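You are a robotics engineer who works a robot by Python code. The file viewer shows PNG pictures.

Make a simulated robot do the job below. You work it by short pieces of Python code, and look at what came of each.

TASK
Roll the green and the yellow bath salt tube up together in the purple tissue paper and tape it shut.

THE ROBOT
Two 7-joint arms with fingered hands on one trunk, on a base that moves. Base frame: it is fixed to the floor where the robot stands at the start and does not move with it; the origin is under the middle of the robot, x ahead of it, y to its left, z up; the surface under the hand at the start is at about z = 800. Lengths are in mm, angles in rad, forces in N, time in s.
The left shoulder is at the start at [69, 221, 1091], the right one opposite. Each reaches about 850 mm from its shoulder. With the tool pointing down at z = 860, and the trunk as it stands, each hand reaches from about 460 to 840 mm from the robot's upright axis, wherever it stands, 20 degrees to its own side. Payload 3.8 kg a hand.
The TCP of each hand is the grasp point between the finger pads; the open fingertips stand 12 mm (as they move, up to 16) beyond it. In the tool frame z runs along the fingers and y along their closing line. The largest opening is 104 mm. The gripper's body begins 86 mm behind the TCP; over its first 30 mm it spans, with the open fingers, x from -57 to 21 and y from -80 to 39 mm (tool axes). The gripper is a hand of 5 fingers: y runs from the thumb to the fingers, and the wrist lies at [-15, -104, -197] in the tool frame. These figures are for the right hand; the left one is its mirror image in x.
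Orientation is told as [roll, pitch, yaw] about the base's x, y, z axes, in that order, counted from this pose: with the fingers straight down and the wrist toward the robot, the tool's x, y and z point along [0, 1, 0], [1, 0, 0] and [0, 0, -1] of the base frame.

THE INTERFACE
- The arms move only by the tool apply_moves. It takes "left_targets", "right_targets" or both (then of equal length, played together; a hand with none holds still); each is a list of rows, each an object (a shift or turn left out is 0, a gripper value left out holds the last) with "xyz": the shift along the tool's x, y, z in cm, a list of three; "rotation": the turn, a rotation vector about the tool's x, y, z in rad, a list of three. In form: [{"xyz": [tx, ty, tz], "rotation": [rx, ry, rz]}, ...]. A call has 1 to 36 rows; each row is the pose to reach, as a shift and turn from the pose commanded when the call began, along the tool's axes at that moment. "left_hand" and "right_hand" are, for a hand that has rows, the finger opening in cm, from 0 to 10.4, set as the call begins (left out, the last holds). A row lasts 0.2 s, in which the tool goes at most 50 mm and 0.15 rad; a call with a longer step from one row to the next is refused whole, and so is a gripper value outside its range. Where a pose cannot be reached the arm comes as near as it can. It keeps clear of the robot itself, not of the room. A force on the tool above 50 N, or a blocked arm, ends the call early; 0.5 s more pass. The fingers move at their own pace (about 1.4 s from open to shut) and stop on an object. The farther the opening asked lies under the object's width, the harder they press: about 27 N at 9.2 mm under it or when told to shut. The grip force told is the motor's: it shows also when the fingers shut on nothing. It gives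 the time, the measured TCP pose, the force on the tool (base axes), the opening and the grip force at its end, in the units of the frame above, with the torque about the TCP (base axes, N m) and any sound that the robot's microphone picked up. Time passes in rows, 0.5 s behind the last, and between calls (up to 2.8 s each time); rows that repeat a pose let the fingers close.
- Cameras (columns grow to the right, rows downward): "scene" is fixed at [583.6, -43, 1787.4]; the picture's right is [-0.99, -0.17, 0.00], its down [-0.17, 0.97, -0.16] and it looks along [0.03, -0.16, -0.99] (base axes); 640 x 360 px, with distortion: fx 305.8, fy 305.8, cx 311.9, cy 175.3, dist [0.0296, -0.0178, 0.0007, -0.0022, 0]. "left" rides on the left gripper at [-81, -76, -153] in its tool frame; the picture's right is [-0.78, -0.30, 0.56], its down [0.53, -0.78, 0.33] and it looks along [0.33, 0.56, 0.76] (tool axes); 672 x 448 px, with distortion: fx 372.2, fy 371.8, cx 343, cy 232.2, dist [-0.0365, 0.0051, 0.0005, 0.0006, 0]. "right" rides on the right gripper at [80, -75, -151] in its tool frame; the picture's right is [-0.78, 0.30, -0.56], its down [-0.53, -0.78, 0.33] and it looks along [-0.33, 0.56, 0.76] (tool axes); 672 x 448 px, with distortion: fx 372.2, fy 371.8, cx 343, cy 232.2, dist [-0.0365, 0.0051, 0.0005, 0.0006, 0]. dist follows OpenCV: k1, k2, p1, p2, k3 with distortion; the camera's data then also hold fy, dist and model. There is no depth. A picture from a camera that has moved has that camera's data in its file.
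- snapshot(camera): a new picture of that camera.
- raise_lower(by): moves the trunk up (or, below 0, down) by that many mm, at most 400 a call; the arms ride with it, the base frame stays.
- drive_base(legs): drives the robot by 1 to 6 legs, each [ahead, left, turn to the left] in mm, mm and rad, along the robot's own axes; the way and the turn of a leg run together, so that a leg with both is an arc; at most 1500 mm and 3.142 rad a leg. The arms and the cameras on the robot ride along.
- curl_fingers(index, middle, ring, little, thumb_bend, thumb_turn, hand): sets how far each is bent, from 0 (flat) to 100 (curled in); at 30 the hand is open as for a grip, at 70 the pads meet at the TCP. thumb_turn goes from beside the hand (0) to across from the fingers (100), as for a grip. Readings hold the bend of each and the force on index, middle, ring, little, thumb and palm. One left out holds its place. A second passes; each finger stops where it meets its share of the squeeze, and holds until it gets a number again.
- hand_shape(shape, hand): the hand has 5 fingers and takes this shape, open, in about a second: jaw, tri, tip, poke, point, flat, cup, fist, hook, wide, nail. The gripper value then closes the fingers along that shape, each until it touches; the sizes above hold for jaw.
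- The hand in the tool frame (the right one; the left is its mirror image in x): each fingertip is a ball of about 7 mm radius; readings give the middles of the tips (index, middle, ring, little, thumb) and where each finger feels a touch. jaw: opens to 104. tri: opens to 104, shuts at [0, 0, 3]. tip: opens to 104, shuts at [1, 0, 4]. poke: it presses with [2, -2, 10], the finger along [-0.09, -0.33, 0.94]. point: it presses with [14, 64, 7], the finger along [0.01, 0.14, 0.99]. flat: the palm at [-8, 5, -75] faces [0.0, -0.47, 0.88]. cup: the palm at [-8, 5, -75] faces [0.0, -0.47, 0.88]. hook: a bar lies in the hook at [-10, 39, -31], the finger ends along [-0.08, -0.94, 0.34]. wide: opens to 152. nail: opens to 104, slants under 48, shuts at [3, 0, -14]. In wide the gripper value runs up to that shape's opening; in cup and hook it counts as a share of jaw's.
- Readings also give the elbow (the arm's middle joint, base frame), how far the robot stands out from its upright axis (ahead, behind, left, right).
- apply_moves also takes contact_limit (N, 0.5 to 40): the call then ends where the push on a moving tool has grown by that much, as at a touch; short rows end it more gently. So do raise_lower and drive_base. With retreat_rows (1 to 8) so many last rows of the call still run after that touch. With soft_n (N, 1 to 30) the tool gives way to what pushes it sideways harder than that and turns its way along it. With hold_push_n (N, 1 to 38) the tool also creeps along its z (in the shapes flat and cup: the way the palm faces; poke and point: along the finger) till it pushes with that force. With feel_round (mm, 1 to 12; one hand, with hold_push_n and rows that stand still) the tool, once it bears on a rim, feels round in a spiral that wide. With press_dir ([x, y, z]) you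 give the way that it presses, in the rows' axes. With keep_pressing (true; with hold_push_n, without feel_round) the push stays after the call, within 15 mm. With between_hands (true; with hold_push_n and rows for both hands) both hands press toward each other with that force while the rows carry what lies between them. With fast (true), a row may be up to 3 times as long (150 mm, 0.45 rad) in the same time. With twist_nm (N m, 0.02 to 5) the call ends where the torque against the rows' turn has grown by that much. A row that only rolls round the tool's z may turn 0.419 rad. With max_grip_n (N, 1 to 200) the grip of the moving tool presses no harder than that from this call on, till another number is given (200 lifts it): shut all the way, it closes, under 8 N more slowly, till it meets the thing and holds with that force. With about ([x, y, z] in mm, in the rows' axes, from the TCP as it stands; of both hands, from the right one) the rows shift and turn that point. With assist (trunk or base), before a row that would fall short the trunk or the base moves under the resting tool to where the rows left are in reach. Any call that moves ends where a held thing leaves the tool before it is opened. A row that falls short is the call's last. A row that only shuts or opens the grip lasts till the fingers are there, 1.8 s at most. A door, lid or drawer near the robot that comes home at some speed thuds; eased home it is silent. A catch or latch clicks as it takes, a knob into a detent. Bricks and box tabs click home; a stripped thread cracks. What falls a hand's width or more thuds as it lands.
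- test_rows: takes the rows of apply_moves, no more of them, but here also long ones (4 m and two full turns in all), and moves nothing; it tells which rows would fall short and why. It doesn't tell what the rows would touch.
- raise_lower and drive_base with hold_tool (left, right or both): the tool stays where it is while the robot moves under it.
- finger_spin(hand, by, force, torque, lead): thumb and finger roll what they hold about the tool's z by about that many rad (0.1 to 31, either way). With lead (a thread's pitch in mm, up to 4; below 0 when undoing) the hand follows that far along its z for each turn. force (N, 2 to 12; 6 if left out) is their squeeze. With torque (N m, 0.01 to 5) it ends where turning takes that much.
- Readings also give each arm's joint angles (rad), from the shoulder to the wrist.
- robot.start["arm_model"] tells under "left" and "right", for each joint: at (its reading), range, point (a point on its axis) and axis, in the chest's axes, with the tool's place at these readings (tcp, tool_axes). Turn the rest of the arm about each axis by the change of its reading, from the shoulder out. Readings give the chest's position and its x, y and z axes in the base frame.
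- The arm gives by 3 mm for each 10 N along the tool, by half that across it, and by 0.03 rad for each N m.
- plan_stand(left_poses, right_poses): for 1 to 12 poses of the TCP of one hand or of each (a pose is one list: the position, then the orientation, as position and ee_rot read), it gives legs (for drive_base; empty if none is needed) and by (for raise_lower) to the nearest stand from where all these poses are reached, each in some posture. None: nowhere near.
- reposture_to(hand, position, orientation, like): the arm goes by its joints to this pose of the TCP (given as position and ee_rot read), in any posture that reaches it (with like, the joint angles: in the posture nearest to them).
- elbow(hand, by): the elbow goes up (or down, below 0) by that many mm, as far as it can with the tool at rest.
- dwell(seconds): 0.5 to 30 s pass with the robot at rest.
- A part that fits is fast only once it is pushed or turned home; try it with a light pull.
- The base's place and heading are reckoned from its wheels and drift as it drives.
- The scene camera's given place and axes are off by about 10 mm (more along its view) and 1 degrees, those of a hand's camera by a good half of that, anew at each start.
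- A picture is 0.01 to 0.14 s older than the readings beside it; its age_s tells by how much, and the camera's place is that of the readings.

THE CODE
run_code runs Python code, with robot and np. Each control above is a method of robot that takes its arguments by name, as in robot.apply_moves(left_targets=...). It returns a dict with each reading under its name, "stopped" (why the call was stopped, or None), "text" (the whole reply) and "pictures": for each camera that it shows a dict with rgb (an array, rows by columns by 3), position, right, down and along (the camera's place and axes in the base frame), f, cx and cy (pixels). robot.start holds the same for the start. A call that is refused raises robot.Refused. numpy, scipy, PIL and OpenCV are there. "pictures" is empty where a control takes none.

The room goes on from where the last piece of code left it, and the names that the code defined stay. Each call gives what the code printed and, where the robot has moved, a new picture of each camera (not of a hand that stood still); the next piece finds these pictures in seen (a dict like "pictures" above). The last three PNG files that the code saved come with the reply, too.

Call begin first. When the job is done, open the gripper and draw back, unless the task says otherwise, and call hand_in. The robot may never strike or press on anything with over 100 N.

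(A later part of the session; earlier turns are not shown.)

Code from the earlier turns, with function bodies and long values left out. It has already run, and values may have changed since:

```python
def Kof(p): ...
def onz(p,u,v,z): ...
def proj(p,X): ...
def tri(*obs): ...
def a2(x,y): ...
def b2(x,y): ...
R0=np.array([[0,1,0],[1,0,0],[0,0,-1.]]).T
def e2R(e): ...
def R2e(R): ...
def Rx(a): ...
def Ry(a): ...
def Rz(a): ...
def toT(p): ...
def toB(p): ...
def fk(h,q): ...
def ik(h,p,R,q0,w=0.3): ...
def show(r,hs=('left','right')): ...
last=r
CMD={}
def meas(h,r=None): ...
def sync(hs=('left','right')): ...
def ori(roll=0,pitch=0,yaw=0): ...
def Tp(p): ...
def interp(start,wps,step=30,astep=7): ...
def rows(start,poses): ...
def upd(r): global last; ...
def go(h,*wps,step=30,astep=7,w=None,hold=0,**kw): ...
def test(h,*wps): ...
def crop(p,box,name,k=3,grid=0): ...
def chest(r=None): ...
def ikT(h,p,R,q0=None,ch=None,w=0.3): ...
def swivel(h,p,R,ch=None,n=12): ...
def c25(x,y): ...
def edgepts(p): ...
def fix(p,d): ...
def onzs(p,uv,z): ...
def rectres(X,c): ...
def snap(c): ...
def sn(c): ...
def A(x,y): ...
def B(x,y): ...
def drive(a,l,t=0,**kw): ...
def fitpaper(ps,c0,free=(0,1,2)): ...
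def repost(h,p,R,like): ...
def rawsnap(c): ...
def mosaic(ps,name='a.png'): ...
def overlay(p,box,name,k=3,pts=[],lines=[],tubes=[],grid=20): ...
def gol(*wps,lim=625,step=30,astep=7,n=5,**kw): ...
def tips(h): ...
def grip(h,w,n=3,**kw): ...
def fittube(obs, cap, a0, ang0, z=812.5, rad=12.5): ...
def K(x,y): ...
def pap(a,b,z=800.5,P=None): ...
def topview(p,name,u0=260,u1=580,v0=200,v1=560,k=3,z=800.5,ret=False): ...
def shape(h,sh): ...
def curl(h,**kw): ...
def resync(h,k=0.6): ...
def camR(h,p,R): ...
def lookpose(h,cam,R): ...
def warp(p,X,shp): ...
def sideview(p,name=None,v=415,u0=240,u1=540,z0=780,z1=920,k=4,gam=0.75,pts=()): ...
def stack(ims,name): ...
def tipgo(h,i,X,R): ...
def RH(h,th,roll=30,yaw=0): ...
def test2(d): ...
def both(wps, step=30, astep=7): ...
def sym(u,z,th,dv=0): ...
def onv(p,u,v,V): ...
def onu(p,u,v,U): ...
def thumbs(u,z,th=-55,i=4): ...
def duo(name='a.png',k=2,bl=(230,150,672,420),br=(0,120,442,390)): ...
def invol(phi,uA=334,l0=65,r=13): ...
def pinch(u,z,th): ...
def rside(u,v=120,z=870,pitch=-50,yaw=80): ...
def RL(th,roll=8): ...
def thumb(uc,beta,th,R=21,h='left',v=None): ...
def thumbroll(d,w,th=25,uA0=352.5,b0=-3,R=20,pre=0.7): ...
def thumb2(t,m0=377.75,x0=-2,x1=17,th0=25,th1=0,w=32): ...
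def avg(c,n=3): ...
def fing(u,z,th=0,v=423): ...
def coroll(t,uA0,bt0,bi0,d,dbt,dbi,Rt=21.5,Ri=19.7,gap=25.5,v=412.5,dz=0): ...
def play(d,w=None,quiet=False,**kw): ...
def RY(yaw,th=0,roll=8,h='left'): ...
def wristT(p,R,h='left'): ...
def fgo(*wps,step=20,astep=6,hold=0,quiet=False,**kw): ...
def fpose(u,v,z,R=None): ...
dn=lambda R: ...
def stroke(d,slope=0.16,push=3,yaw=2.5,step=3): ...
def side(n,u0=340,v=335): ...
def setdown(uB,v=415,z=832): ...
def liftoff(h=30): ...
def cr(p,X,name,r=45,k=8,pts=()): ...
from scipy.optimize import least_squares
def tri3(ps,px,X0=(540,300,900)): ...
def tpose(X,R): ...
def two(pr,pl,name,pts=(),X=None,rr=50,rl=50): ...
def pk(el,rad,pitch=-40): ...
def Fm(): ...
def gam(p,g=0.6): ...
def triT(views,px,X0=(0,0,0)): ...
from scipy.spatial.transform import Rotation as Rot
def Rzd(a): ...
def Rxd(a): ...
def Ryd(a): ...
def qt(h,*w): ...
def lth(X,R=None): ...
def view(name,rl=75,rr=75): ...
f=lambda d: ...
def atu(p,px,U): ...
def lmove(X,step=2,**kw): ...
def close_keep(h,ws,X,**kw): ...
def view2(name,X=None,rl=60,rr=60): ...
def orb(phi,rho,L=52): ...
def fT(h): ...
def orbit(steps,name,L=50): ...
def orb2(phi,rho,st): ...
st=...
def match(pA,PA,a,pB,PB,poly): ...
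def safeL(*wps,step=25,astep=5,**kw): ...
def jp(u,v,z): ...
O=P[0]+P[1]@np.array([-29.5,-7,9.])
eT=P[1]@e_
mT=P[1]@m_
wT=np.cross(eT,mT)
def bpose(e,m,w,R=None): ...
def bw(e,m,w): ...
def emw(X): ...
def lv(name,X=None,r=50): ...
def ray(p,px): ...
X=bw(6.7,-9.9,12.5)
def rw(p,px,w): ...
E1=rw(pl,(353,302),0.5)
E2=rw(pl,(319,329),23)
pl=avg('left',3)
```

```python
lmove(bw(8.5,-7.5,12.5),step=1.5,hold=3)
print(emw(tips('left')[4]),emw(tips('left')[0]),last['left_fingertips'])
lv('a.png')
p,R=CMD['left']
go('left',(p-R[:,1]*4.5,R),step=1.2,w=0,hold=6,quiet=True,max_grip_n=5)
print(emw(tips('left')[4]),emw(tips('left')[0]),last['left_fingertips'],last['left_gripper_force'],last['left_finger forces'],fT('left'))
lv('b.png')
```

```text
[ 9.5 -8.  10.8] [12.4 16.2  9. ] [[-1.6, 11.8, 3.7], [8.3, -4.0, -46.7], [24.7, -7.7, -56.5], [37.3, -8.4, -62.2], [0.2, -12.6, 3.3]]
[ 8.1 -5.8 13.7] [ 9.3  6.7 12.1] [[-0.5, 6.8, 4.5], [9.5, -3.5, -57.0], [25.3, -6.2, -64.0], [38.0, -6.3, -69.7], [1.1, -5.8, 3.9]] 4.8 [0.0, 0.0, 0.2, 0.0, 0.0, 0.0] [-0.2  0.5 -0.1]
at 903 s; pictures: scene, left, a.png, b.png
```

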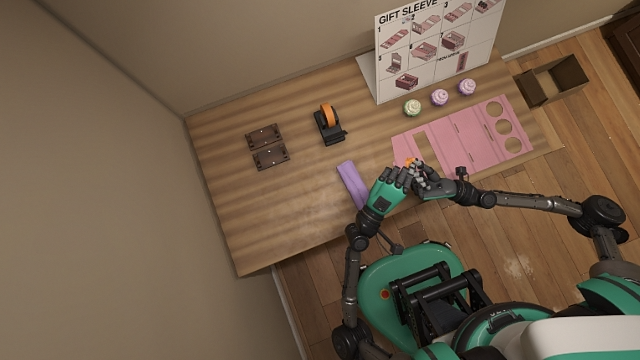

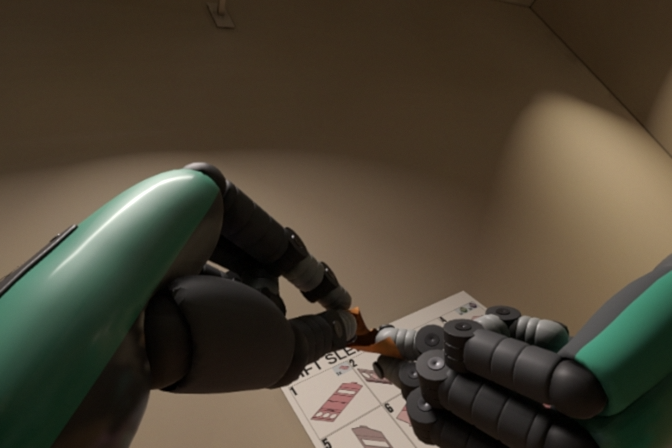

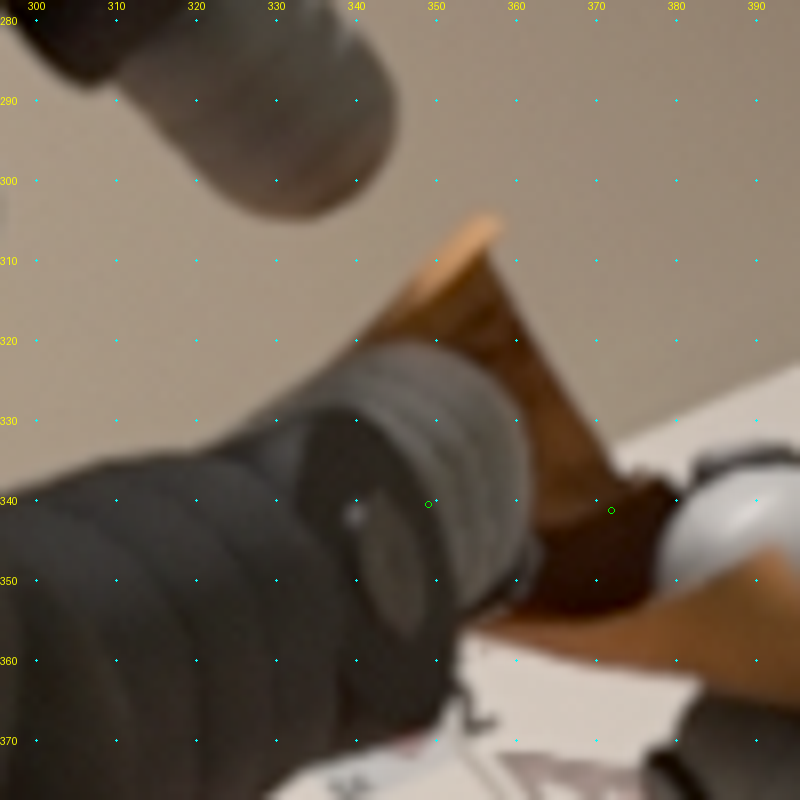

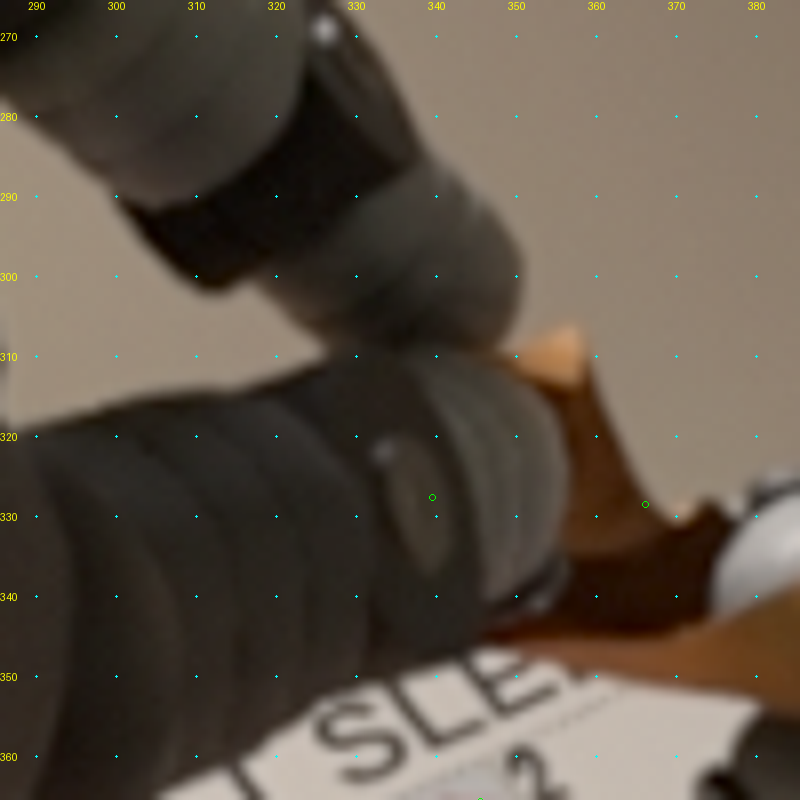

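```python
np.set_printoptions(precision=2,suppress=True)
def pinch(h):
    t=tips(h); return (t[0]+t[4])/2
pR,RR_=meas('right'); pL,RL_=meas('left')
loc=lambda X: RR_.T@(np.array(X)-pR)
print('left pinch in R',loc(pinch('left')),'e',RR_.T@eT,'m',RR_.T@mT,'w',RR_.T@wT)
aR=np.array([-0.6,0.55,0.58]);aR/=np.linalg.norm(aR); cR=np.array([-7,-10,12.])
for sg in (1,-1):
    Q=Rot.from_rotvec(aR*np.radians(146*sg)).as_matrix()
    print(sg,'t',Q@RR_.T@eT,'n',Q@RR_.T@mT,'P',cR+Q@(loc(pinch('left'))-cR))
print(last['right_fingertips'])
nR=np.array([0.53,0.85,0]);nR/=np.linalg.norm(nR)
def frame(t,n):
    t=np.array(t,float);t/=np.linalg.norm(t);n=np.array(n,float);n=n-t*(n@t);n/=np.linalg.norm(n);return np.c_[t,n,np.cross(t,n)]
def rpy(R):
    return Rot.from_matrix(R@R0.T).as_euler('xyz',degrees=True)
tR=np.array([-0.32,0.2,0.92])
def Rright(beta,hd=95,tR=tR,nR=nR,roll=0):
    e=np.array([np.cos(np.radians(hd)),np.sin(np.radians(hd)),0]);m=np.array([0,0,1.]);b=np.radians(beta)
    return Rot.from_rotvec(e*np.radians(roll)).as_matrix()@frame(e*np.cos(b)-m*np.sin(b),m*np.cos(b)+e*np.sin(b))@frame(tR,nR).T
for b in (0,20,35,60):
    R=Rright(b); print(b,rpy(R),R[:,2], 'wrist',R@np.array([-15,-104,-197]))
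for j in robot.start['arm_model']['right']:
    print(j if not isinstance(j,dict) else (j.get('at'),j.get('range')))
print(robot.start['arm_model']['right'])
```

```text
left pinch in R [-33.47   2.18  18.79] e [-0.89  0.45  0.09] m [-0.32 -0.73  0.6 ] w [0.34 0.51 0.79]
1 t [-0.3   0.2   0.93] n [ 0.54  0.84 -0.01] P [-16.05   0.3   38.59]
-1 t [-0.06  0.72  0.69] n [-0.31  0.64 -0.7 ] P [-12.33  12.92  30.48]
[[1.9, 0.2, 2.7], [-8.6, -2.3, -58.4], [-25.3, -3.9, -65.5], [-37.4, -5.9, -70.5], [-5.0, -8.8, 4.3]]
0 [ 89.96 -58.05  27.34] [-0.46  0.89 -0.  ] wrist [  52.78 -194.49  -96.11]
20 [ 62.46 -46.76  49.39] [-0.45  0.83 -0.32] wrist [  54.6  -215.32  -22.47]
35 [ 49.34 -35.43  58.08] [-0.44  0.72 -0.53] wrist [  54.46 -213.67   35.04]
60 [ 34.13 -14.48  64.63] [-0.42  0.43 -0.8 ] wrist [  51.39 -178.61  123.73]
at
range
point
axis
slides
tcp
tool_axes
{'at': [0.36233, 1.73678, 0.22497, 2.06001, 1.57481, -1.26327, 0.54734], 'range': [[-1.15192, 2.96706], [-0.40143, 2.56563], [-2.56563, 2.56563], [0.03491, 2.51327], [-2.86234, 2.86234], [-2.00713, 2.00713], [-3.00197, 3.00197]], 'point': [[39.7, -152.0, 0.2], [39.7, -221.0, 0.2], [34.5, -307.4, 13.8], [47.2, -507.9, 61.7], [137.3, -481.1, 116.8], [307.5, -370.5, 209.2], [349.0, -370.5, 173.0]], 'axis': [[0.0, -1.0, 0.0001], [-0.935, 0.0, -0.3547], [-0.0586, -0.9862, 0.1545], [-0.5496, 0.1611, 0.8197], [0.7631, 0.4961, 0.4142], [0.3421, -0.8538, 0.3923], [0.7535, -0.0001, -0.6574]], 'slides': [False, False, False, False, False, False, False], 'tcp': [450.4, -355.5, 37.7], 'tool_axes': [[0.0, 1.0, -0.0002], [0.9785, 0.0, 0.2062], [0.2062, -0.0002, -0.9785]]}
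at 903 s; pictures: none, as the robot has not moved
```

```python
c0=np.array([-4.5,-8.6,4.2]); P0=loc(pinch('left')); e0=RR_.T@eT; m0=RR_.T@mT
ep=e0-aR*(e0@aR); ep/=np.linalg.norm(ep)
PR=np.array([-1.5,-4.3,3.5])
def unf(ph,r=6.0):
    Q=Rot.from_rotvec(aR*np.radians(ph)).as_matrix()
    return c0+Q@(P0-c0+r*np.radians(ph)*ep),Q
for ph in (0,30,60,90,120,146):
    P,Q=unf(ph); print(ph,P,np.linalg.norm(P-PR),(P-PR)@nR,(Q@e0),Q@m0)
# end poses at carrying height
for hd in (95,):
  for b in (15,35,50):
    R=Rright(b,hd)
    print('R',b,qt('right',((400,240,1000),R))[:200])
    print('L',b,qt('left',((396,290,1000),ori(0,-90+b,hd-180))))
```

```text
0 [-33.47   2.18  18.79] 36.02843563227188 -11.420423162290161 [-0.89  0.45  0.09] [-0.32 -0.73  0.6 ]
30 [-33.77  -2.28  22.71] 37.61241191995896 -15.364666874162502 [-0.94  0.22  0.25] [ 0.09 -0.54  0.84]
60 [-31.3   -6.01  28.8 ] 39.12981640483973 -17.216888624636855 [-0.88  0.05  0.47] [ 0.46 -0.18  0.87]
90 [-25.47  -7.03  35.8 ] 40.313534841751796 -14.995952966673784 [-0.71 -0.    0.7 ] [0.68 0.25 0.69]
120 [-16.94  -3.75  41.52] 41.03704700473634 -7.702488858668729 [-0.49  0.06  0.87] [0.69 0.63 0.35]
146 [-8.86  2.93 43.54] 41.34845517405539 2.246947621169624 [-0.3   0.2   0.93] [ 0.54  0.84 -0.01]
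R 15 every row is in reach
L 15 every row is in reach
R 35 every row is in reach
L 35 every row is in reach
R 50 right hand would fall short: row 3, 4, 5, 6, 7, 8, 9, 10, 11, 12 (row 3: joint 5, 7 at its end (1 is at the shoulder); short by 5.0 mm and 0.192 rad; another posture of the arm reaches the last pose; 
L 50 every row is in reach
at 903 s; pictures: scene
```

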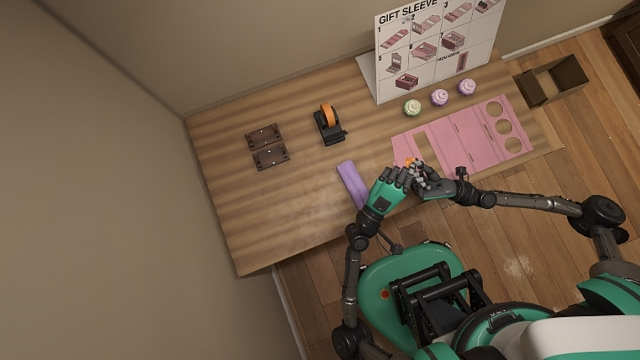

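```python
pLo=np.array([0.3,0.5,4.2])  # left pinch in left tool
RL0=CMD['left'][1].copy(); RR0=CMD['right'][1].copy()
XL0=CMD['left'][0]+RL0@pLo
P0=RR0.T@(XL0-CMD['right'][0]); LinR=RR0.T@RL0
print(P0)
def slerp(A,B,s): return Rot.from_rotvec(Rot.from_matrix(B@A.T).as_rotvec()*s).as_matrix()@A
def upose(s,RLf,XLf,sl=None):
    sl=s if sl is None else sl
    P,Q=unf(146*s)
    RLs=slerp(RL0,RLf,sl); XL=XL0+(np.array(XLf)-XL0)*sl
    RRs=RLs@(Q@LinR).T
    return {'left':(XL-RLs@pLo,RLs),'right':(XL-RRs@P,RRs)}
def vpose(C,bl,br,gap=42,hd=95,dz=0):
    e=np.array([np.cos(np.radians(hd)),np.sin(np.radians(hd)),0]);C=np.array(C,float)
    RL_=ori(0,-90+bl,hd-180);RR=Rright(br,hd)
    return {'left':(C+e*gap/2-RL_@pLo,RL_),'right':(C-e*gap/2+[0,0,dz]-RR@PR,RR)}
def t2(wps):
    d={h:[w[h] for w in wps] for h in wps[0]}
    r=robot.test_rows(**{h+'_targets':rows(CMD[h],v) for h,v in d.items()});return r['text'][:600]
RLf=ori(0,-88,-85)
for pit in (-76,-90,-100):
    RLf=ori(0,pit,-85)
    wps=[upose(s,RLf,(398,250,1020)) for s in np.linspace(0,1,21)[1:]]
    wps+=[vpose((400,240,1000),15,15),vpose((400,240,1000),35,35),vpose((402,300,900),35,35),vpose((402,300,842),35,35),vpose((402,300,838),64,64)]
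    print(pit,t2(wps))
    print([np.round(w['right'][1]@[0,.6,.8],2).tolist() for w in wps[::4]])
```

```text
[-37.12   3.12  19.34]
-76 right hand would fall short: row 25 (row 25: the arm is stretched; short by 6.0 mm and 5.864 rad; another posture of the arm reaches the last pose; with assist the robot looks for a place from which the rows are in reach)
left fingertips at the last pose, as now bent (base frame): [[476.0, -180.0, 840.0], [511.0, -167.0, 891.0], [525.0, -177.0, 896.0], [534.0, -185.0, 900.0], [487.0, -175.0, 835.0]]
right fingertips at the last pose, as now bent (base frame): [[451.0, -199.0, 841.0], [444.0, -241.0, 885.0], [445.0, -259.0, 883.0], [445.0, -271.0, 880.0], [445.0, -205.0, 835.0]]
[[0.64, 0.74, 0.23], [0.67, 0.54, 0.51], [0.54, 0.39, 0.74], [0.31, 0.37, 0.88], [0.07, 0.48, 0.88], [-0.09, 0.96, 0.27], [-0.08, 0.83, -0.55]]
-90 right hand would fall short: row 25 (row 25: the arm is stretched; short by 6.0 mm and 5.847 rad; another posture of the arm reaches the last pose; with assist the robot looks for a place from which the rows are in reach)
left fingertips at the last pose, as now bent (base frame): [[476.0, -180.0, 840.0], [511.0, -167.0, 891.0], [525.0, -177.0, 896.0], [534.0, -185.0, 900.0], [487.0, -175.0, 835.0]]
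right fingertips at the last pose, as now bent (base frame): [[451.0, -199.0, 841.0], [444.0, -241.0, 885.0], [445.0, -259.0, 883.0], [445.0, -271.0, 880.0], [445.0, -205.0, 835.0]]
[[0.63, 0.74, 0.23], [0.67, 0.57, 0.49], [0.52, 0.47, 0.71], [0.28, 0.51, 0.82], [0.05, 0.65, 0.76], [-0.09, 0.96, 0.27], [-0.08, 0.83, -0.55]]
-100 right hand would fall short: row 25 (row 25: the arm is stretched; short by 6.0 mm and 5.864 rad; another posture of the arm reaches the last pose; with assist the robot looks for a place from which the rows are in reach)
left fingertips at the last pose, as now bent (base frame): [[476.0, -180.0, 840.0], [511.0, -167.0, 891.0], [525.0, -177.0, 896.0], [534.0, -185.0, 900.0], [487.0, -175.0, 835.0]]
right fingertips at the last pose, as now bent (base frame): [[451.0, -199.0, 841.0], [444.0, -241.0, 885.0], [445.0, -259.0, 883.0], [445.0, -271.0, 880.0], [445.0, -205.0, 835.0]]
[[0.63, 0.74, 0.22], [0.66, 0.59, 0.47], [0.51, 0.53, 0.68], [0.27, 0.59, 0.76], [0.04, 0.75, 0.66], [-0.09, 0.96, 0.27], [-0.08, 0.83, -0.55]]
at 903 s; pictures: scene
```

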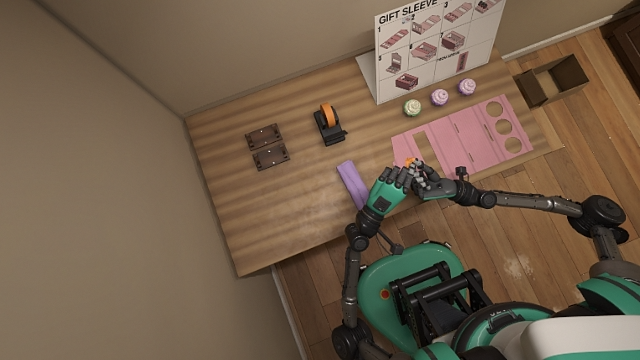

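```python
AM=robot.start['arm_model']
def chest():
    c=toT(np.array(last['chest position'])); A=np.array([toT(np.array(a)) for a in last['chest axes']]).T
    return c,A
def fk(h,q,full=False):
    m=AM[h]; R=np.eye(3); t=np.zeros(3); pts=[]
    for a,p,ax,qi in zip(m['at'],m['point'],m['axis'],q):
        ax=np.array(ax)/np.linalg.norm(ax); p=np.array(p)
        pts.append(R@p+t)
        Ri=Rot.from_rotvec(ax*(qi-a)).as_matrix()
        t=R@(p-Ri@p)+t; R=R@Ri
    c,A=CH
    P=c+A@(R@np.array(m['tcp'])+t); Rt=A@R@np.array(m['tool_axes']).T
    u,_,vt=np.linalg.svd(Rt); Rt=u@vt
    return (P,Rt,[c+A@x for x in pts]) if full else (P,Rt)
CH=chest()
qn=lambda h:np.array(last[h+'_joint angles'])
for h in ('left','right'):
    P,R,pts=fk(h,qn(h),True); print(h,qn(h),P,meas(h)[0],np.degrees(Rot.from_matrix(R@meas(h)[1].T).magnitude()),pts[3],pts[5])
print(AM['left']['range'],AM['left']['at'])
def ik(h,pose,q0,wq=0.5):
    lo,hi=np.array(AM[h]['range']).T
    def f(q):
        P,R=fk(h,q); return np.r_[(P-pose[0]),200*Rot.from_matrix(R@pose[1].T).as_rotvec(),wq*(q-q0)*np.array([3,3,3,1,1,1,1])]
    s=least_squares(f,np.clip(q0,lo+1e-3,hi-1e-3),bounds=(lo,hi)); return s.x,np.linalg.norm(s.fun[:6])
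for w in [vpose((400,240,1000),15,15),vpose((400,240,1000),35,35),vpose((402,300,842),35,35),vpose((402,300,838),64,64)]:
    print('L',*ik('left',w['left'],qn('left')))
    q=qn('right').copy();q[4:]=[2.3,-.7,0]; print('R-',*ik('right',w['right'],q))
    q=qn('right').copy();q[4:]=[-.8,.7,2.8]; print('R+',*ik('right',w['right'],q))
```

```text
left [ 0.44  0.49 -0.18  2.04  2.   -0.49 -1.15] [ 387.28  196.   1042.09] [ 389.41  196.27 1041.1 ] 0.2164311892210428 [  1.65 490.64 841.29] [275.06 382.22 989.36]
right [ 0.99  0.75 -1.13  2.04  2.35  0.2   2.47] [ 399.54  170.69 1009.25] [ 400.8   171.93 1009.6 ] 0.15596818179178207 [  77.2  -263.44  932.68] [242.87  20.12 955.94]
[[-1.15192, 2.96706], [-0.40143, 2.56563], [-2.56563, 2.56563], [0.03491, 2.51327], [-2.86234, 2.86234], [-2.00713, 2.00713], [-3.00197, 3.00197]] [1.6708, 0.55187, -0.71716, 1.77378, 0.97616, -2.0101, 0.80756]
L [ 0.74  0.47 -0.14  1.39  2.4  -1.33 -1.33] 0.006603085512193535
R- [ 1.28  0.29 -1.01  1.    2.81 -1.12 -0.99] 0.012940359553828508
R+ [ 1.29  0.29 -1.03  1.   -0.32  1.12  2.15] 0.012750762715660054
L [ 0.85  0.52 -0.15  1.47  2.09 -1.39 -1.09] 0.007448179784984696
R- [ 1.4   0.33 -1.02  1.09  2.44 -1.09 -0.66] 0.011956476946123498
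R+ [ 1.4   0.33 -1.03  1.09 -0.69  1.09  2.48] 0.011669466578230016
L [ 0.74  0.52 -0.15  1.09  2.13 -1.58 -1.53] 0.00913085630451464
R- [ 1.27  0.03 -1.1   0.61  2.5  -1.15 -1.07] 0.032751474292685205
R+ [ 1.28  0.03 -1.11  0.61 -0.63  1.15  2.07] 0.03217634975121299
L [ 0.8   0.55 -0.19  1.36  1.67 -1.59 -1.23] 0.007502079769923823
R- [ 1.4   0.04 -1.14  0.81  1.92 -1.11 -0.55] 0.021725607939844738
R+ [ 1.4   0.04 -1.15  0.81 -1.21  1.11  2.59] 0.021093335409063687
at 903 s; pictures: none, as the robot has not moved
```

```python
P0=loc(pinch('left'))+np.array([-1.0,0.3,0])
RLf=ori(0,-95,-85); XLf=(398,250,1080)
UP=lambda s: upose(s,RLf,XLf,sl=min(1,s*1.3))
ql,qr=qn('left'),qn('right')
for s in np.linspace(0,1,11)[1:]:
    w=UP(s); ql,el=ik('left',w['left'],ql); qr,er=ik('right',w['right'],qr)
    a=fk('left',ql,True)[2];b=fk('right',qr,True)[2]
    print(round(s,1),ql,a[3].round(),a[5].round(),qr,b[3].round(),b[5].round(),camR('right',*w['right']).round())
print(t2([UP(s) for s in np.linspace(0,1,31)[1:]]))
```

```text
0.1 [ 0.46  0.47 -0.15  1.97  2.17 -0.58 -1.26] [  8. 487. 842.] [289. 395. 985.] [ 0.96  0.65 -1.17  1.98  2.01  0.39  2.46] [  84. -239.  914.] [239.  50. 932.] [346.  35. 911.]
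0.2 [ 0.49  0.46 -0.14  1.9   2.28 -0.68 -1.33] [ 16. 483. 843.] [305. 406. 981.] [ 0.96  0.55 -1.2   1.86  1.71  0.54  2.43] [  91. -215.  903.] [249.  74. 907.] [354.  41. 914.]
0.3 [ 0.53  0.44 -0.13  1.83  2.38 -0.77 -1.37] [ 25. 480. 846.] [321. 416. 976.] [ 0.97  0.47 -1.23  1.72  1.46  0.67  2.39] [ 101. -192.  898.] [270.  90. 886.] [363.  43. 921.]
0.4 [ 0.57  0.43 -0.13  1.75  2.46 -0.86 -1.4 ] [ 36. 477. 849.] [337. 424. 972.] [ 1.    0.4  -1.23  1.56  1.24  0.78  2.34] [ 112. -173.  899.] [298.  97. 872.] [371.  43. 933.]
0.5 [ 0.61  0.42 -0.13  1.67  2.52 -0.96 -1.42] [ 47. 473. 853.] [353. 431. 967.] [ 1.05  0.35 -1.23  1.42  1.04  0.87  2.27] [ 124. -158.  906.] [331.  95. 867.] [378.  40. 949.]
0.6 [ 0.66  0.4  -0.13  1.58  2.58 -1.05 -1.42] [ 59. 469. 858.] [369. 436. 964.] [ 1.1   0.32 -1.22  1.29  0.85  0.94  2.19] [ 135. -150.  917.] [363.  84. 873.] [381.  36. 970.]
0.7 [ 0.71  0.39 -0.13  1.49  2.63 -1.14 -1.42] [ 71. 464. 864.] [385. 440. 960.] [ 1.16  0.31 -1.2   1.21  0.68  0.98  2.1 ] [ 146. -148.  931.] [391.  67. 892.] [380.  34. 996.]
0.8 [ 0.75  0.37 -0.14  1.43  2.66 -1.2  -1.42] [ 79. 460. 869.] [396. 442. 958.] [ 1.23  0.32 -1.18  1.15  0.5   1.    2.03] [ 155. -151.  948.] [416.  48. 918.] [ 378.   31. 1020.]
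0.9 [ 0.75  0.37 -0.14  1.43  2.66 -1.2  -1.42] [ 79. 460. 869.] [396. 442. 958.] [ 1.3   0.31 -1.16  1.07  0.32  1.07  2.  ] [ 165. -149.  965.] [440.  30. 944.] [ 380.   27. 1036.]
1.0 [ 0.75  0.37 -0.14  1.43  2.66 -1.2  -1.42] [ 79. 460. 869.] [396. 442. 958.] [ 1.36  0.31 -1.15  1.02  0.15  1.12  1.95] [ 172. -150.  983.] [457.  14. 976.] [ 379.   24. 1052.]
every row is in reach
left fingertips at the last pose, as now bent (base frame): [[419.0, -213.0, 1086.0], [474.0, -185.0, 1071.0], [489.0, -194.0, 1067.0], [500.0, -201.0, 1067.0], [420.0, -214.0, 1073.0]]
right fingertips at the last pose, as now bent (base frame): [[389.0, -241.0, 1081.0], [363.0, -296.0, 1071.0], [369.0, -310.0, 1061.0], [375.0, -318.0, 1053.0], [391.0, -241.0, 1071.0]]
at 903 s; pictures: scene
```

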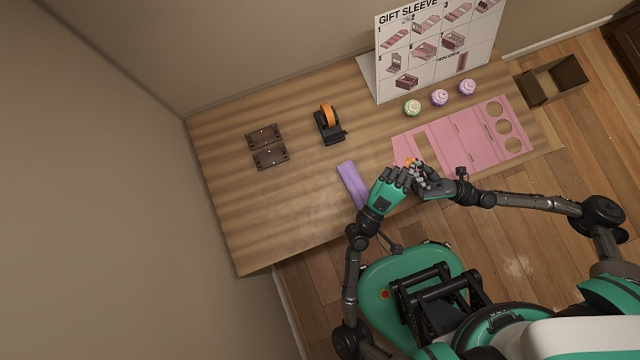

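```python
RLf=ori(0,-90,-85); XLf=(398,250,1060)
def UP(s):
    w=upose(s,RLf,XLf,sl=min(1,s*1.3)); dz=np.array([0,0,75*min(1,s/0.4)-60*max(0,(s-0.6)/0.4)])
    return {h:(w[h][0]+dz,w[h][1]) for h in w}
print([ (w['right'][0]+w['right'][1]@[-15,-104,-197])[2].round() for w in map(UP,np.linspace(0,1,11))])
def run2(ws,hold=2,**kw):
    d={h:[w[h] for w in ws]+[ws[-1][h]]*hold for h in ws[0]}
    r=play(d,quiet=True,**kw)
    st()
    return r
def st():
    print('stopped',last['stopped'],'gap',np.linalg.norm(pinch('left')-pinch('right')).round(1),'fL',fT('left'),'fR',fT('right'))
    print(' L',qn('left'),toT(np.array(last['left_elbow'])).round(),last['left_fingertips'][0],last['left_fingertips'][4])
    print(' R',qn('right'),last['right_fingertips'][0],last['right_fingertips'][4])
def vw(name,r=60):
    X=(pinch('left')+pinch('right'))/2
    pl=avg('left',2); pr=avg('right',2)
    two(gam(pr,0.7),gam(pl,0.7),name,rr=r,rl=r,X=X,pts=[pinch('left'),pinch('right')])
    return pl,pr
run2([UP(s) for s in np.linspace(0,0.2,17)[1:]])
vw('a.png');
```

```text
[np.float64(958.0), np.float64(947.0), np.float64(937.0), np.float64(931.0), np.float64(932.0), np.float64(923.0), np.float64(924.0), np.float64(921.0), np.float64(927.0), np.float64(935.0), np.float64(951.0)]
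stopped None gap 34.1 fL [-0.2  0.2  0. ] fR [ 0.2 -0.1 -0.2]
 L [ 0.56  0.47 -0.13  1.94  2.15 -0.65 -1.15] [ 33. 489. 853.] [-1.8, 6.3, 4.6] [1.1, -5.8, 3.9]
 R [ 0.91  0.52 -1.09  1.92  1.85  0.46  2.27] [1.9, 1.0, 2.6] [-4.9, -6.6, 3.9]
at 907 s; pictures: scene, right, left, a.png
```

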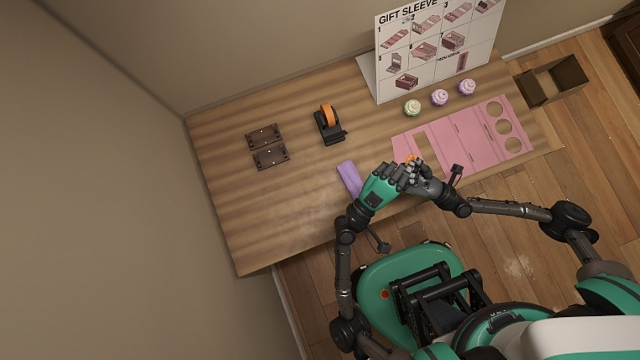

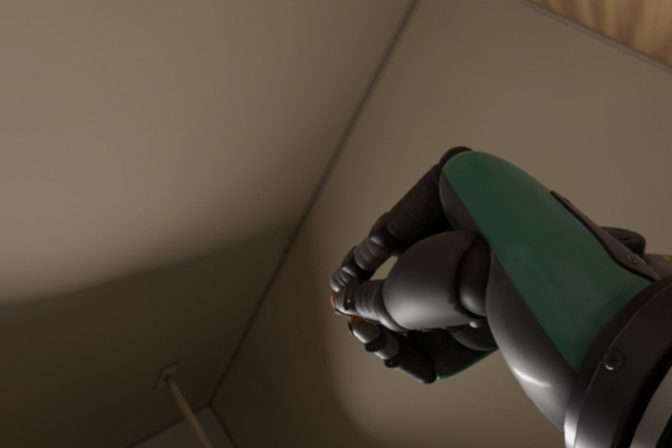

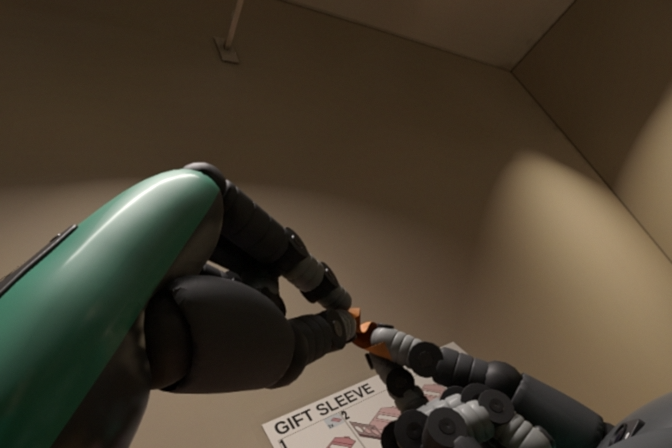

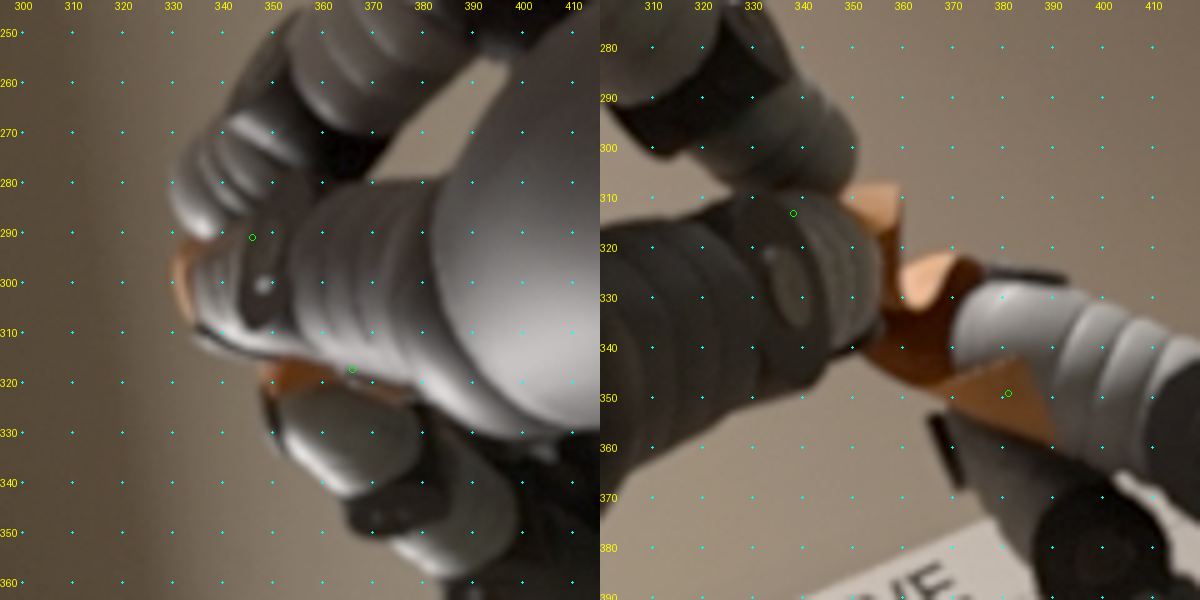

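```python
def UPe(s,ext):
    w=UP(s); P,Q=unf(146*s); p,R=w['right']
    d=R@(Q@e0)
    return {'left':w['left'],'right':(p-d*ext,R)}
def tens():
    d=pinch('left')-pinch('right'); d/=np.linalg.norm(d)
    return float((fT('right')-fT('left'))@d/2)
for ext in (1.5,3,4.5,6):
    w=UPe(0.2,ext); play({h:[w[h]]*5 for h in w},quiet=True)
    print(ext,np.linalg.norm(pinch('left')-pinch('right')).round(1),round(tens(),2),fT('left'),fT('right'))
    if tens()>0.8: break
vw('a.png');
```

```text
1.5 38.0 -0.09 [-0.1  0.2  0.2] [0.  0.  0.2]
3 39.2 -0.16 [-0.2 -0.  -0. ] [ 0.2 -0.1 -0.2]
4.5 40.9 0.34 [ 0.1 -0.4  0.1] [-0.2  0.4  0.1]
6 41.7 0.7 [ 0.  -0.8 -0.3] [-0.1  0.6  0.3]
at 912 s; pictures: scene, right, a.png
```

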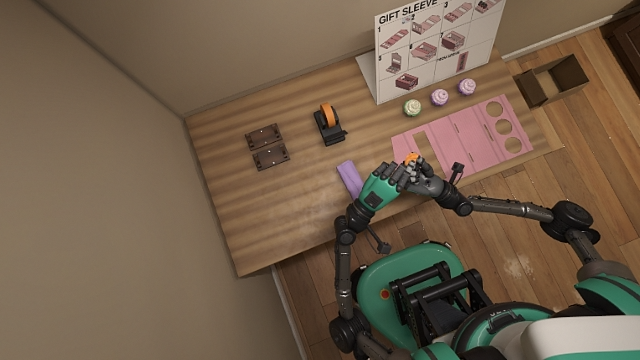

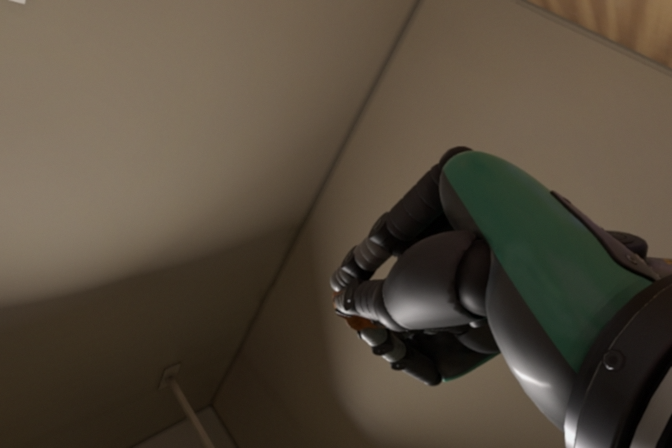

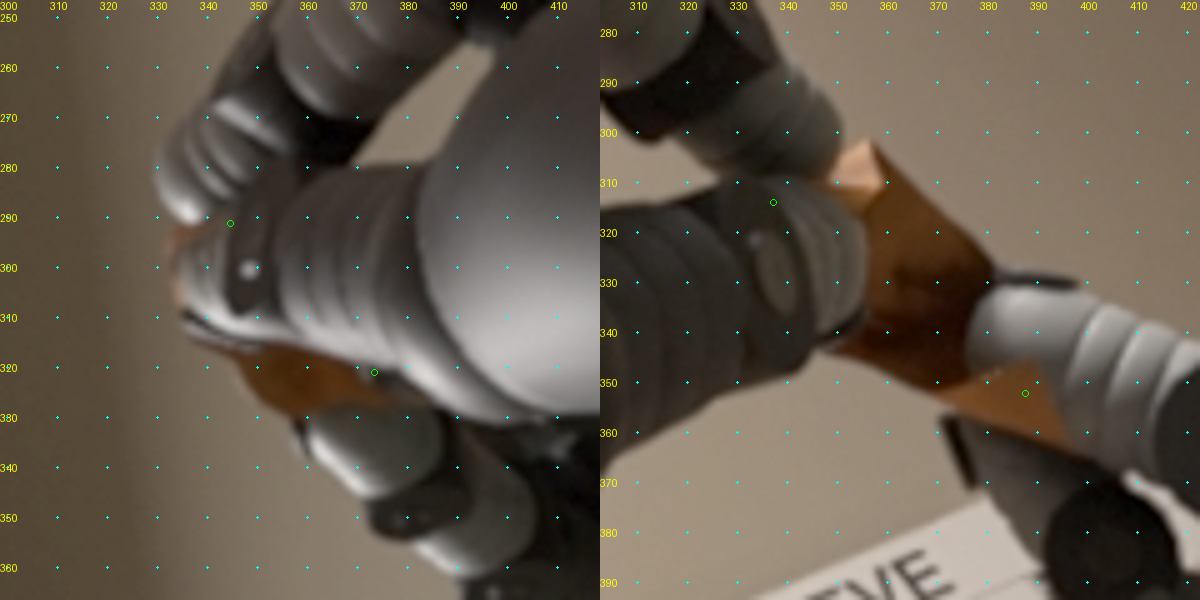

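```python
S=0.2;EXT=5.5
def adv(s1,n=8):
    global S,EXT
    run2([UPe(s,EXT) for s in np.linspace(S,s1,n+1)[1:]],hold=3); S=s1
    for i in range(4):
        t=tens()
        if t<0.3: EXT+=1.2
        elif t>1.3: EXT-=1.0
        else: break
        w=UPe(S,EXT); play({h:[w[h]]*4 for h in w},quiet=True)
    print('S',S,'EXT',round(EXT,1),'tens',round(tens(),2),'gap',np.linalg.norm(pinch('left')-pinch('right')).round(1))
adv(0.3); adv(0.4); vw('a.png'); adv(0.5); vw('b.png');
```

```text
stopped None gap 41.9 fL [ 0.2 -0.2  0.2] fR [-0.3  0.3 -0.1]
 L [ 0.62  0.45 -0.1   1.87  2.21 -0.74 -1.14] [ 47. 481. 858.] [-2.4, 6.0, 4.1] [1.1, -5.8, 3.9]
 R [ 0.94  0.44 -1.09  1.79  1.56  0.56  2.27] [1.9, 1.0, 2.6] [-5.3, -7.2, 4.2]
S 0.3 EXT 7.9 tens 1.14 gap 43.4
stopped None gap 45.0 fL [ 0.  -1.2 -0.4] fR [0.2 0.9 0.3]
 L [ 0.7   0.43 -0.09  1.8   2.26 -0.82 -1.12] [ 62. 477. 866.] [-2.4, 6.0, 4.1] [1.1, -5.8, 3.9]
 R [ 1.01  0.39 -1.12  1.67  1.36  0.66  2.23] [1.9, 1.0, 2.6] [-6.3, -6.4, 4.5]
S 0.4 EXT 7.9 tens 0.97 gap 45.0
stopped None gap 46.8 fL [ 0.  -0.9 -0.3] fR [-0.   0.7  0.1]
 L [ 0.73  0.41 -0.08  1.73  2.33 -0.91 -1.15] [ 72. 473. 870.] [-2.4, 6.0, 4.1] [1.1, -5.8, 3.9]
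 R [ 1.08  0.36 -1.16  1.52  1.15  0.79  2.21] [1.9, 1.0, 2.6] [-7.0, -6.9, 3.6]
S 0.5 EXT 7.9 tens 0.77 gap 46.8
at 921 s; pictures: scene, right, left, a.png, b.png
```

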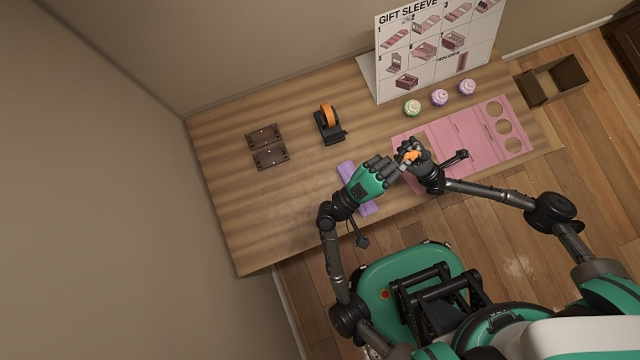

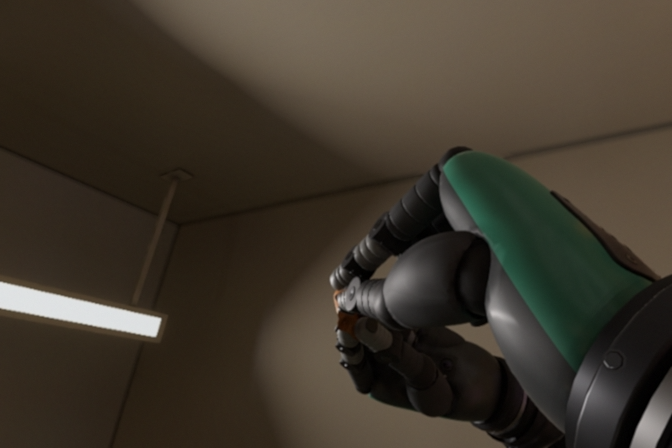

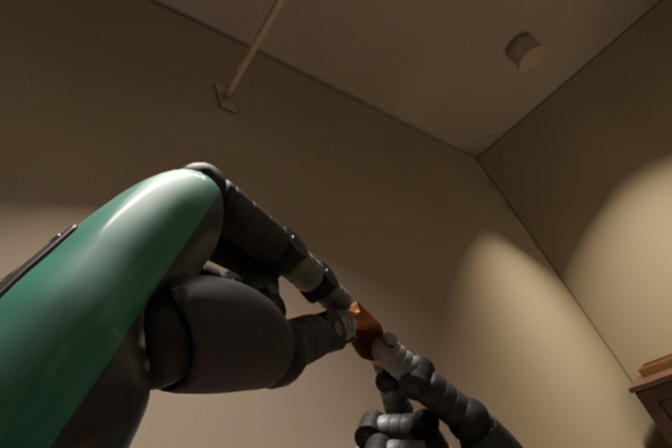

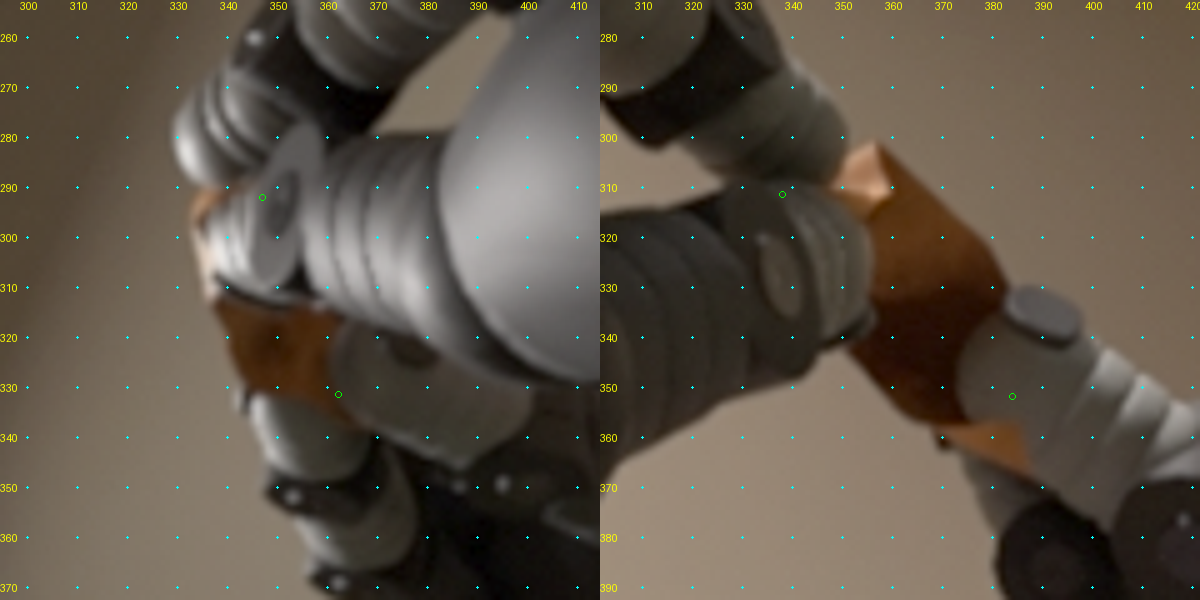

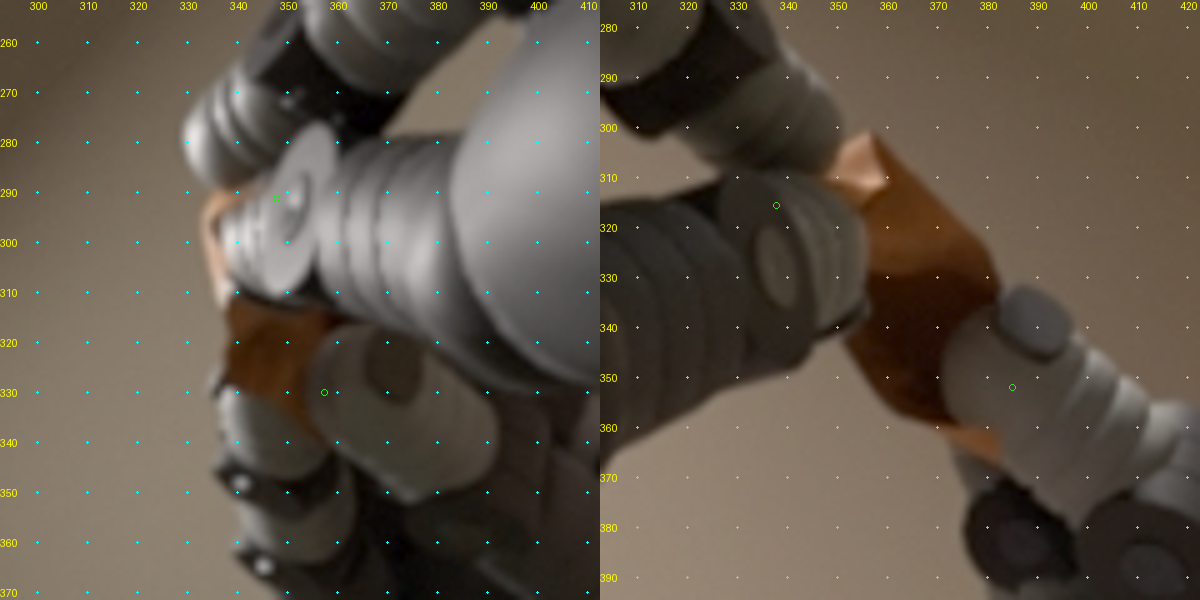

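```python
EXT=7.0
w=UPe(S,EXT); play({'right':[w['right']]*4},quiet=True,max_grip_n=5); st(); print(last['right_gripper_force'])
adv(0.6); adv(0.7); vw('a.png');
```

```text
stopped None gap 44.4 fL [ 0.3 -0.5  0. ] fR [-0.3  0.   0.1]
 L [ 0.73  0.41 -0.08  1.73  2.33 -0.91 -1.15] [ 74. 473. 871.] [-2.4, 6.0, 4.1] [1.1, -5.8, 3.9]
 R [ 1.08  0.35 -1.16  1.52  1.15  0.79  2.2 ] [3.2, 3.5, 3.3] [-6.2, -4.9, 2.9]
5.0
stopped None gap 46.4 fL [ 0.1 -0.7 -0.1] fR [ 0.   0.9 -0.2]
 L [ 0.77  0.39 -0.07  1.65  2.38 -0.99 -1.16] [ 81. 466. 875.] [-2.4, 6.0, 4.1] [1.1, -5.8, 3.9]
 R [ 1.18  0.34 -1.22  1.39  1.02  0.89  2.13] [3.2, 3.5, 3.3] [-5.7, -4.1, 3.4]
S 0.6 EXT 7.0 tens 0.72 gap 46.4
stopped None gap 46.7 fL [ 0.  -0.5 -0.1] fR [-0.4  0.4 -0.4]
 L [ 0.79  0.36 -0.06  1.55  2.43 -1.11 -1.2 ] [ 87. 458. 878.] [-2.4, 6.0, 4.1] [1.1, -5.8, 3.9]
 R [ 1.24  0.33 -1.25  1.26  0.85  0.99  2.03] [3.2, 3.5, 3.3] [-5.7, -4.1, 3.4]
S 0.7 EXT 7.0 tens 0.44 gap 46.7
at 926 s; pictures: scene, right, left, a.png
```

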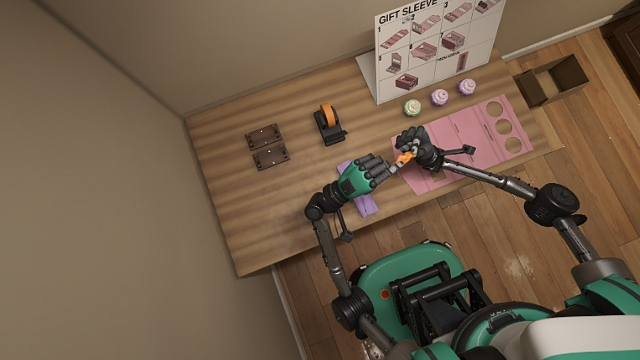

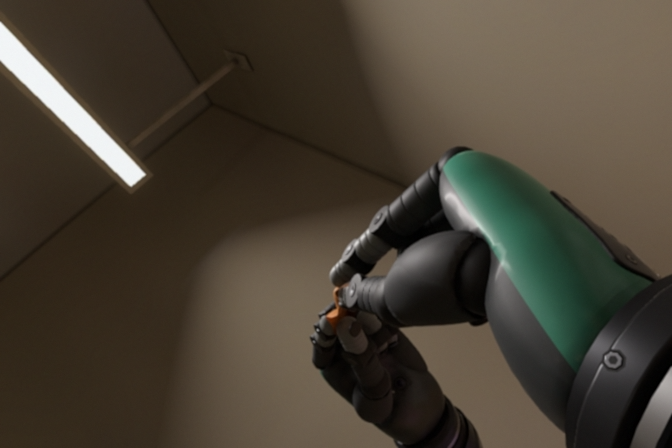

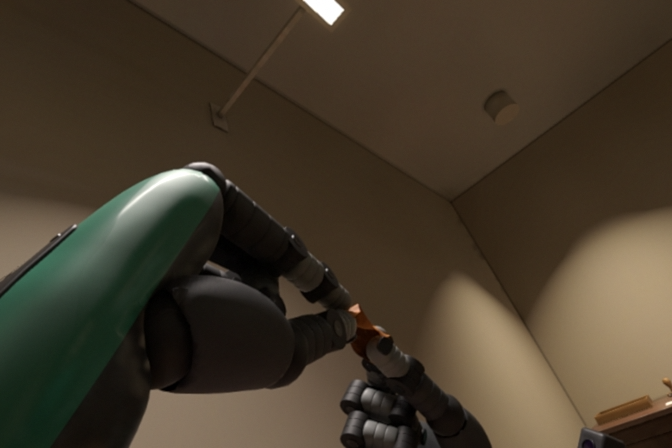

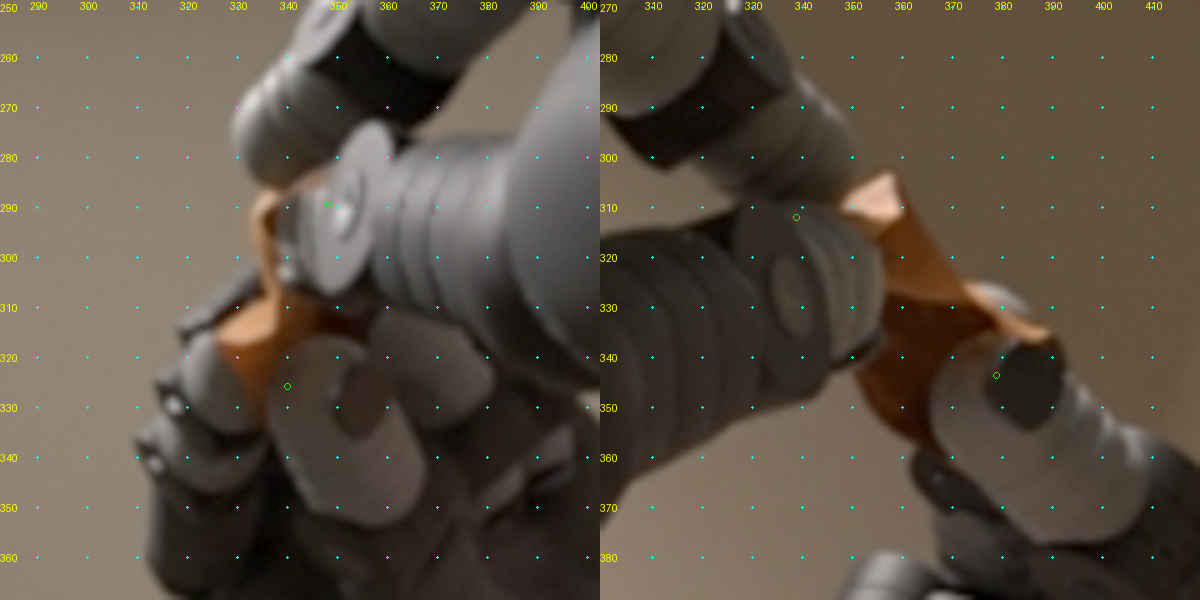

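```python
adv(0.8); adv(0.9); vw('a.png',50); adv(1.0); pl,pr=vw('b.png',50)
ps=avg('scene',4)
cr(gam(ps),(pinch('left')+pinch('right'))/2,'c.png',r=25,k=16,pts=list(tips('left')[[0,4]])+list(tips('right')[[0,4]]));
```

```text
stopped None gap 47.0 fL [-0.6 -0.8 -0.2] fR [-0.1  0.6  0. ]
 L [ 0.8   0.33 -0.05  1.47  2.46 -1.2  -1.23] [ 92. 450. 874.] [-2.4, 6.0, 4.1] [1.1, -5.8, 3.9]
 R [ 1.3   0.33 -1.29  1.16  0.71  1.06  1.95] [3.2, 3.5, 3.3] [-5.7, -4.1, 3.4]
S 0.8 EXT 7.0 tens 0.62 gap 47.0
stopped None gap 46.8 fL [ 0.  -0.2 -0.4] fR [0.1 0.2 0. ]
 L [ 0.77  0.32 -0.04  1.46  2.46 -1.23 -1.26] [ 86. 448. 870.] [-2.4, 6.0, 4.1] [1.1, -5.8, 3.9]
 R [ 1.37  0.32 -1.33  1.05  0.57  1.15  1.89] [2.3, 3.6, 4.0] [-7.0, -2.7, 3.1]
S 0.9 EXT 8.2 tens 0.48 gap 48.0
stopped None gap 48.2 fL [ 0.  -0.2 -0.9] fR [0.4 0.2 0. ]
 L [ 0.75  0.33 -0.05  1.44  2.47 -1.25 -1.3 ] [ 83. 450. 867.] [-2.4, 6.0, 4.1] [1.1, -5.8, 3.9]
 R [ 1.43  0.32 -1.36  0.96  0.44  1.23  1.8 ] [2.3, 3.6, 4.0] [-7.0, -2.7, 3.1]
S 1.0 EXT 9.4 tens 0.46 gap 48.0
at 935 s; pictures: scene, right, left, a.png, b.png, c.png
```

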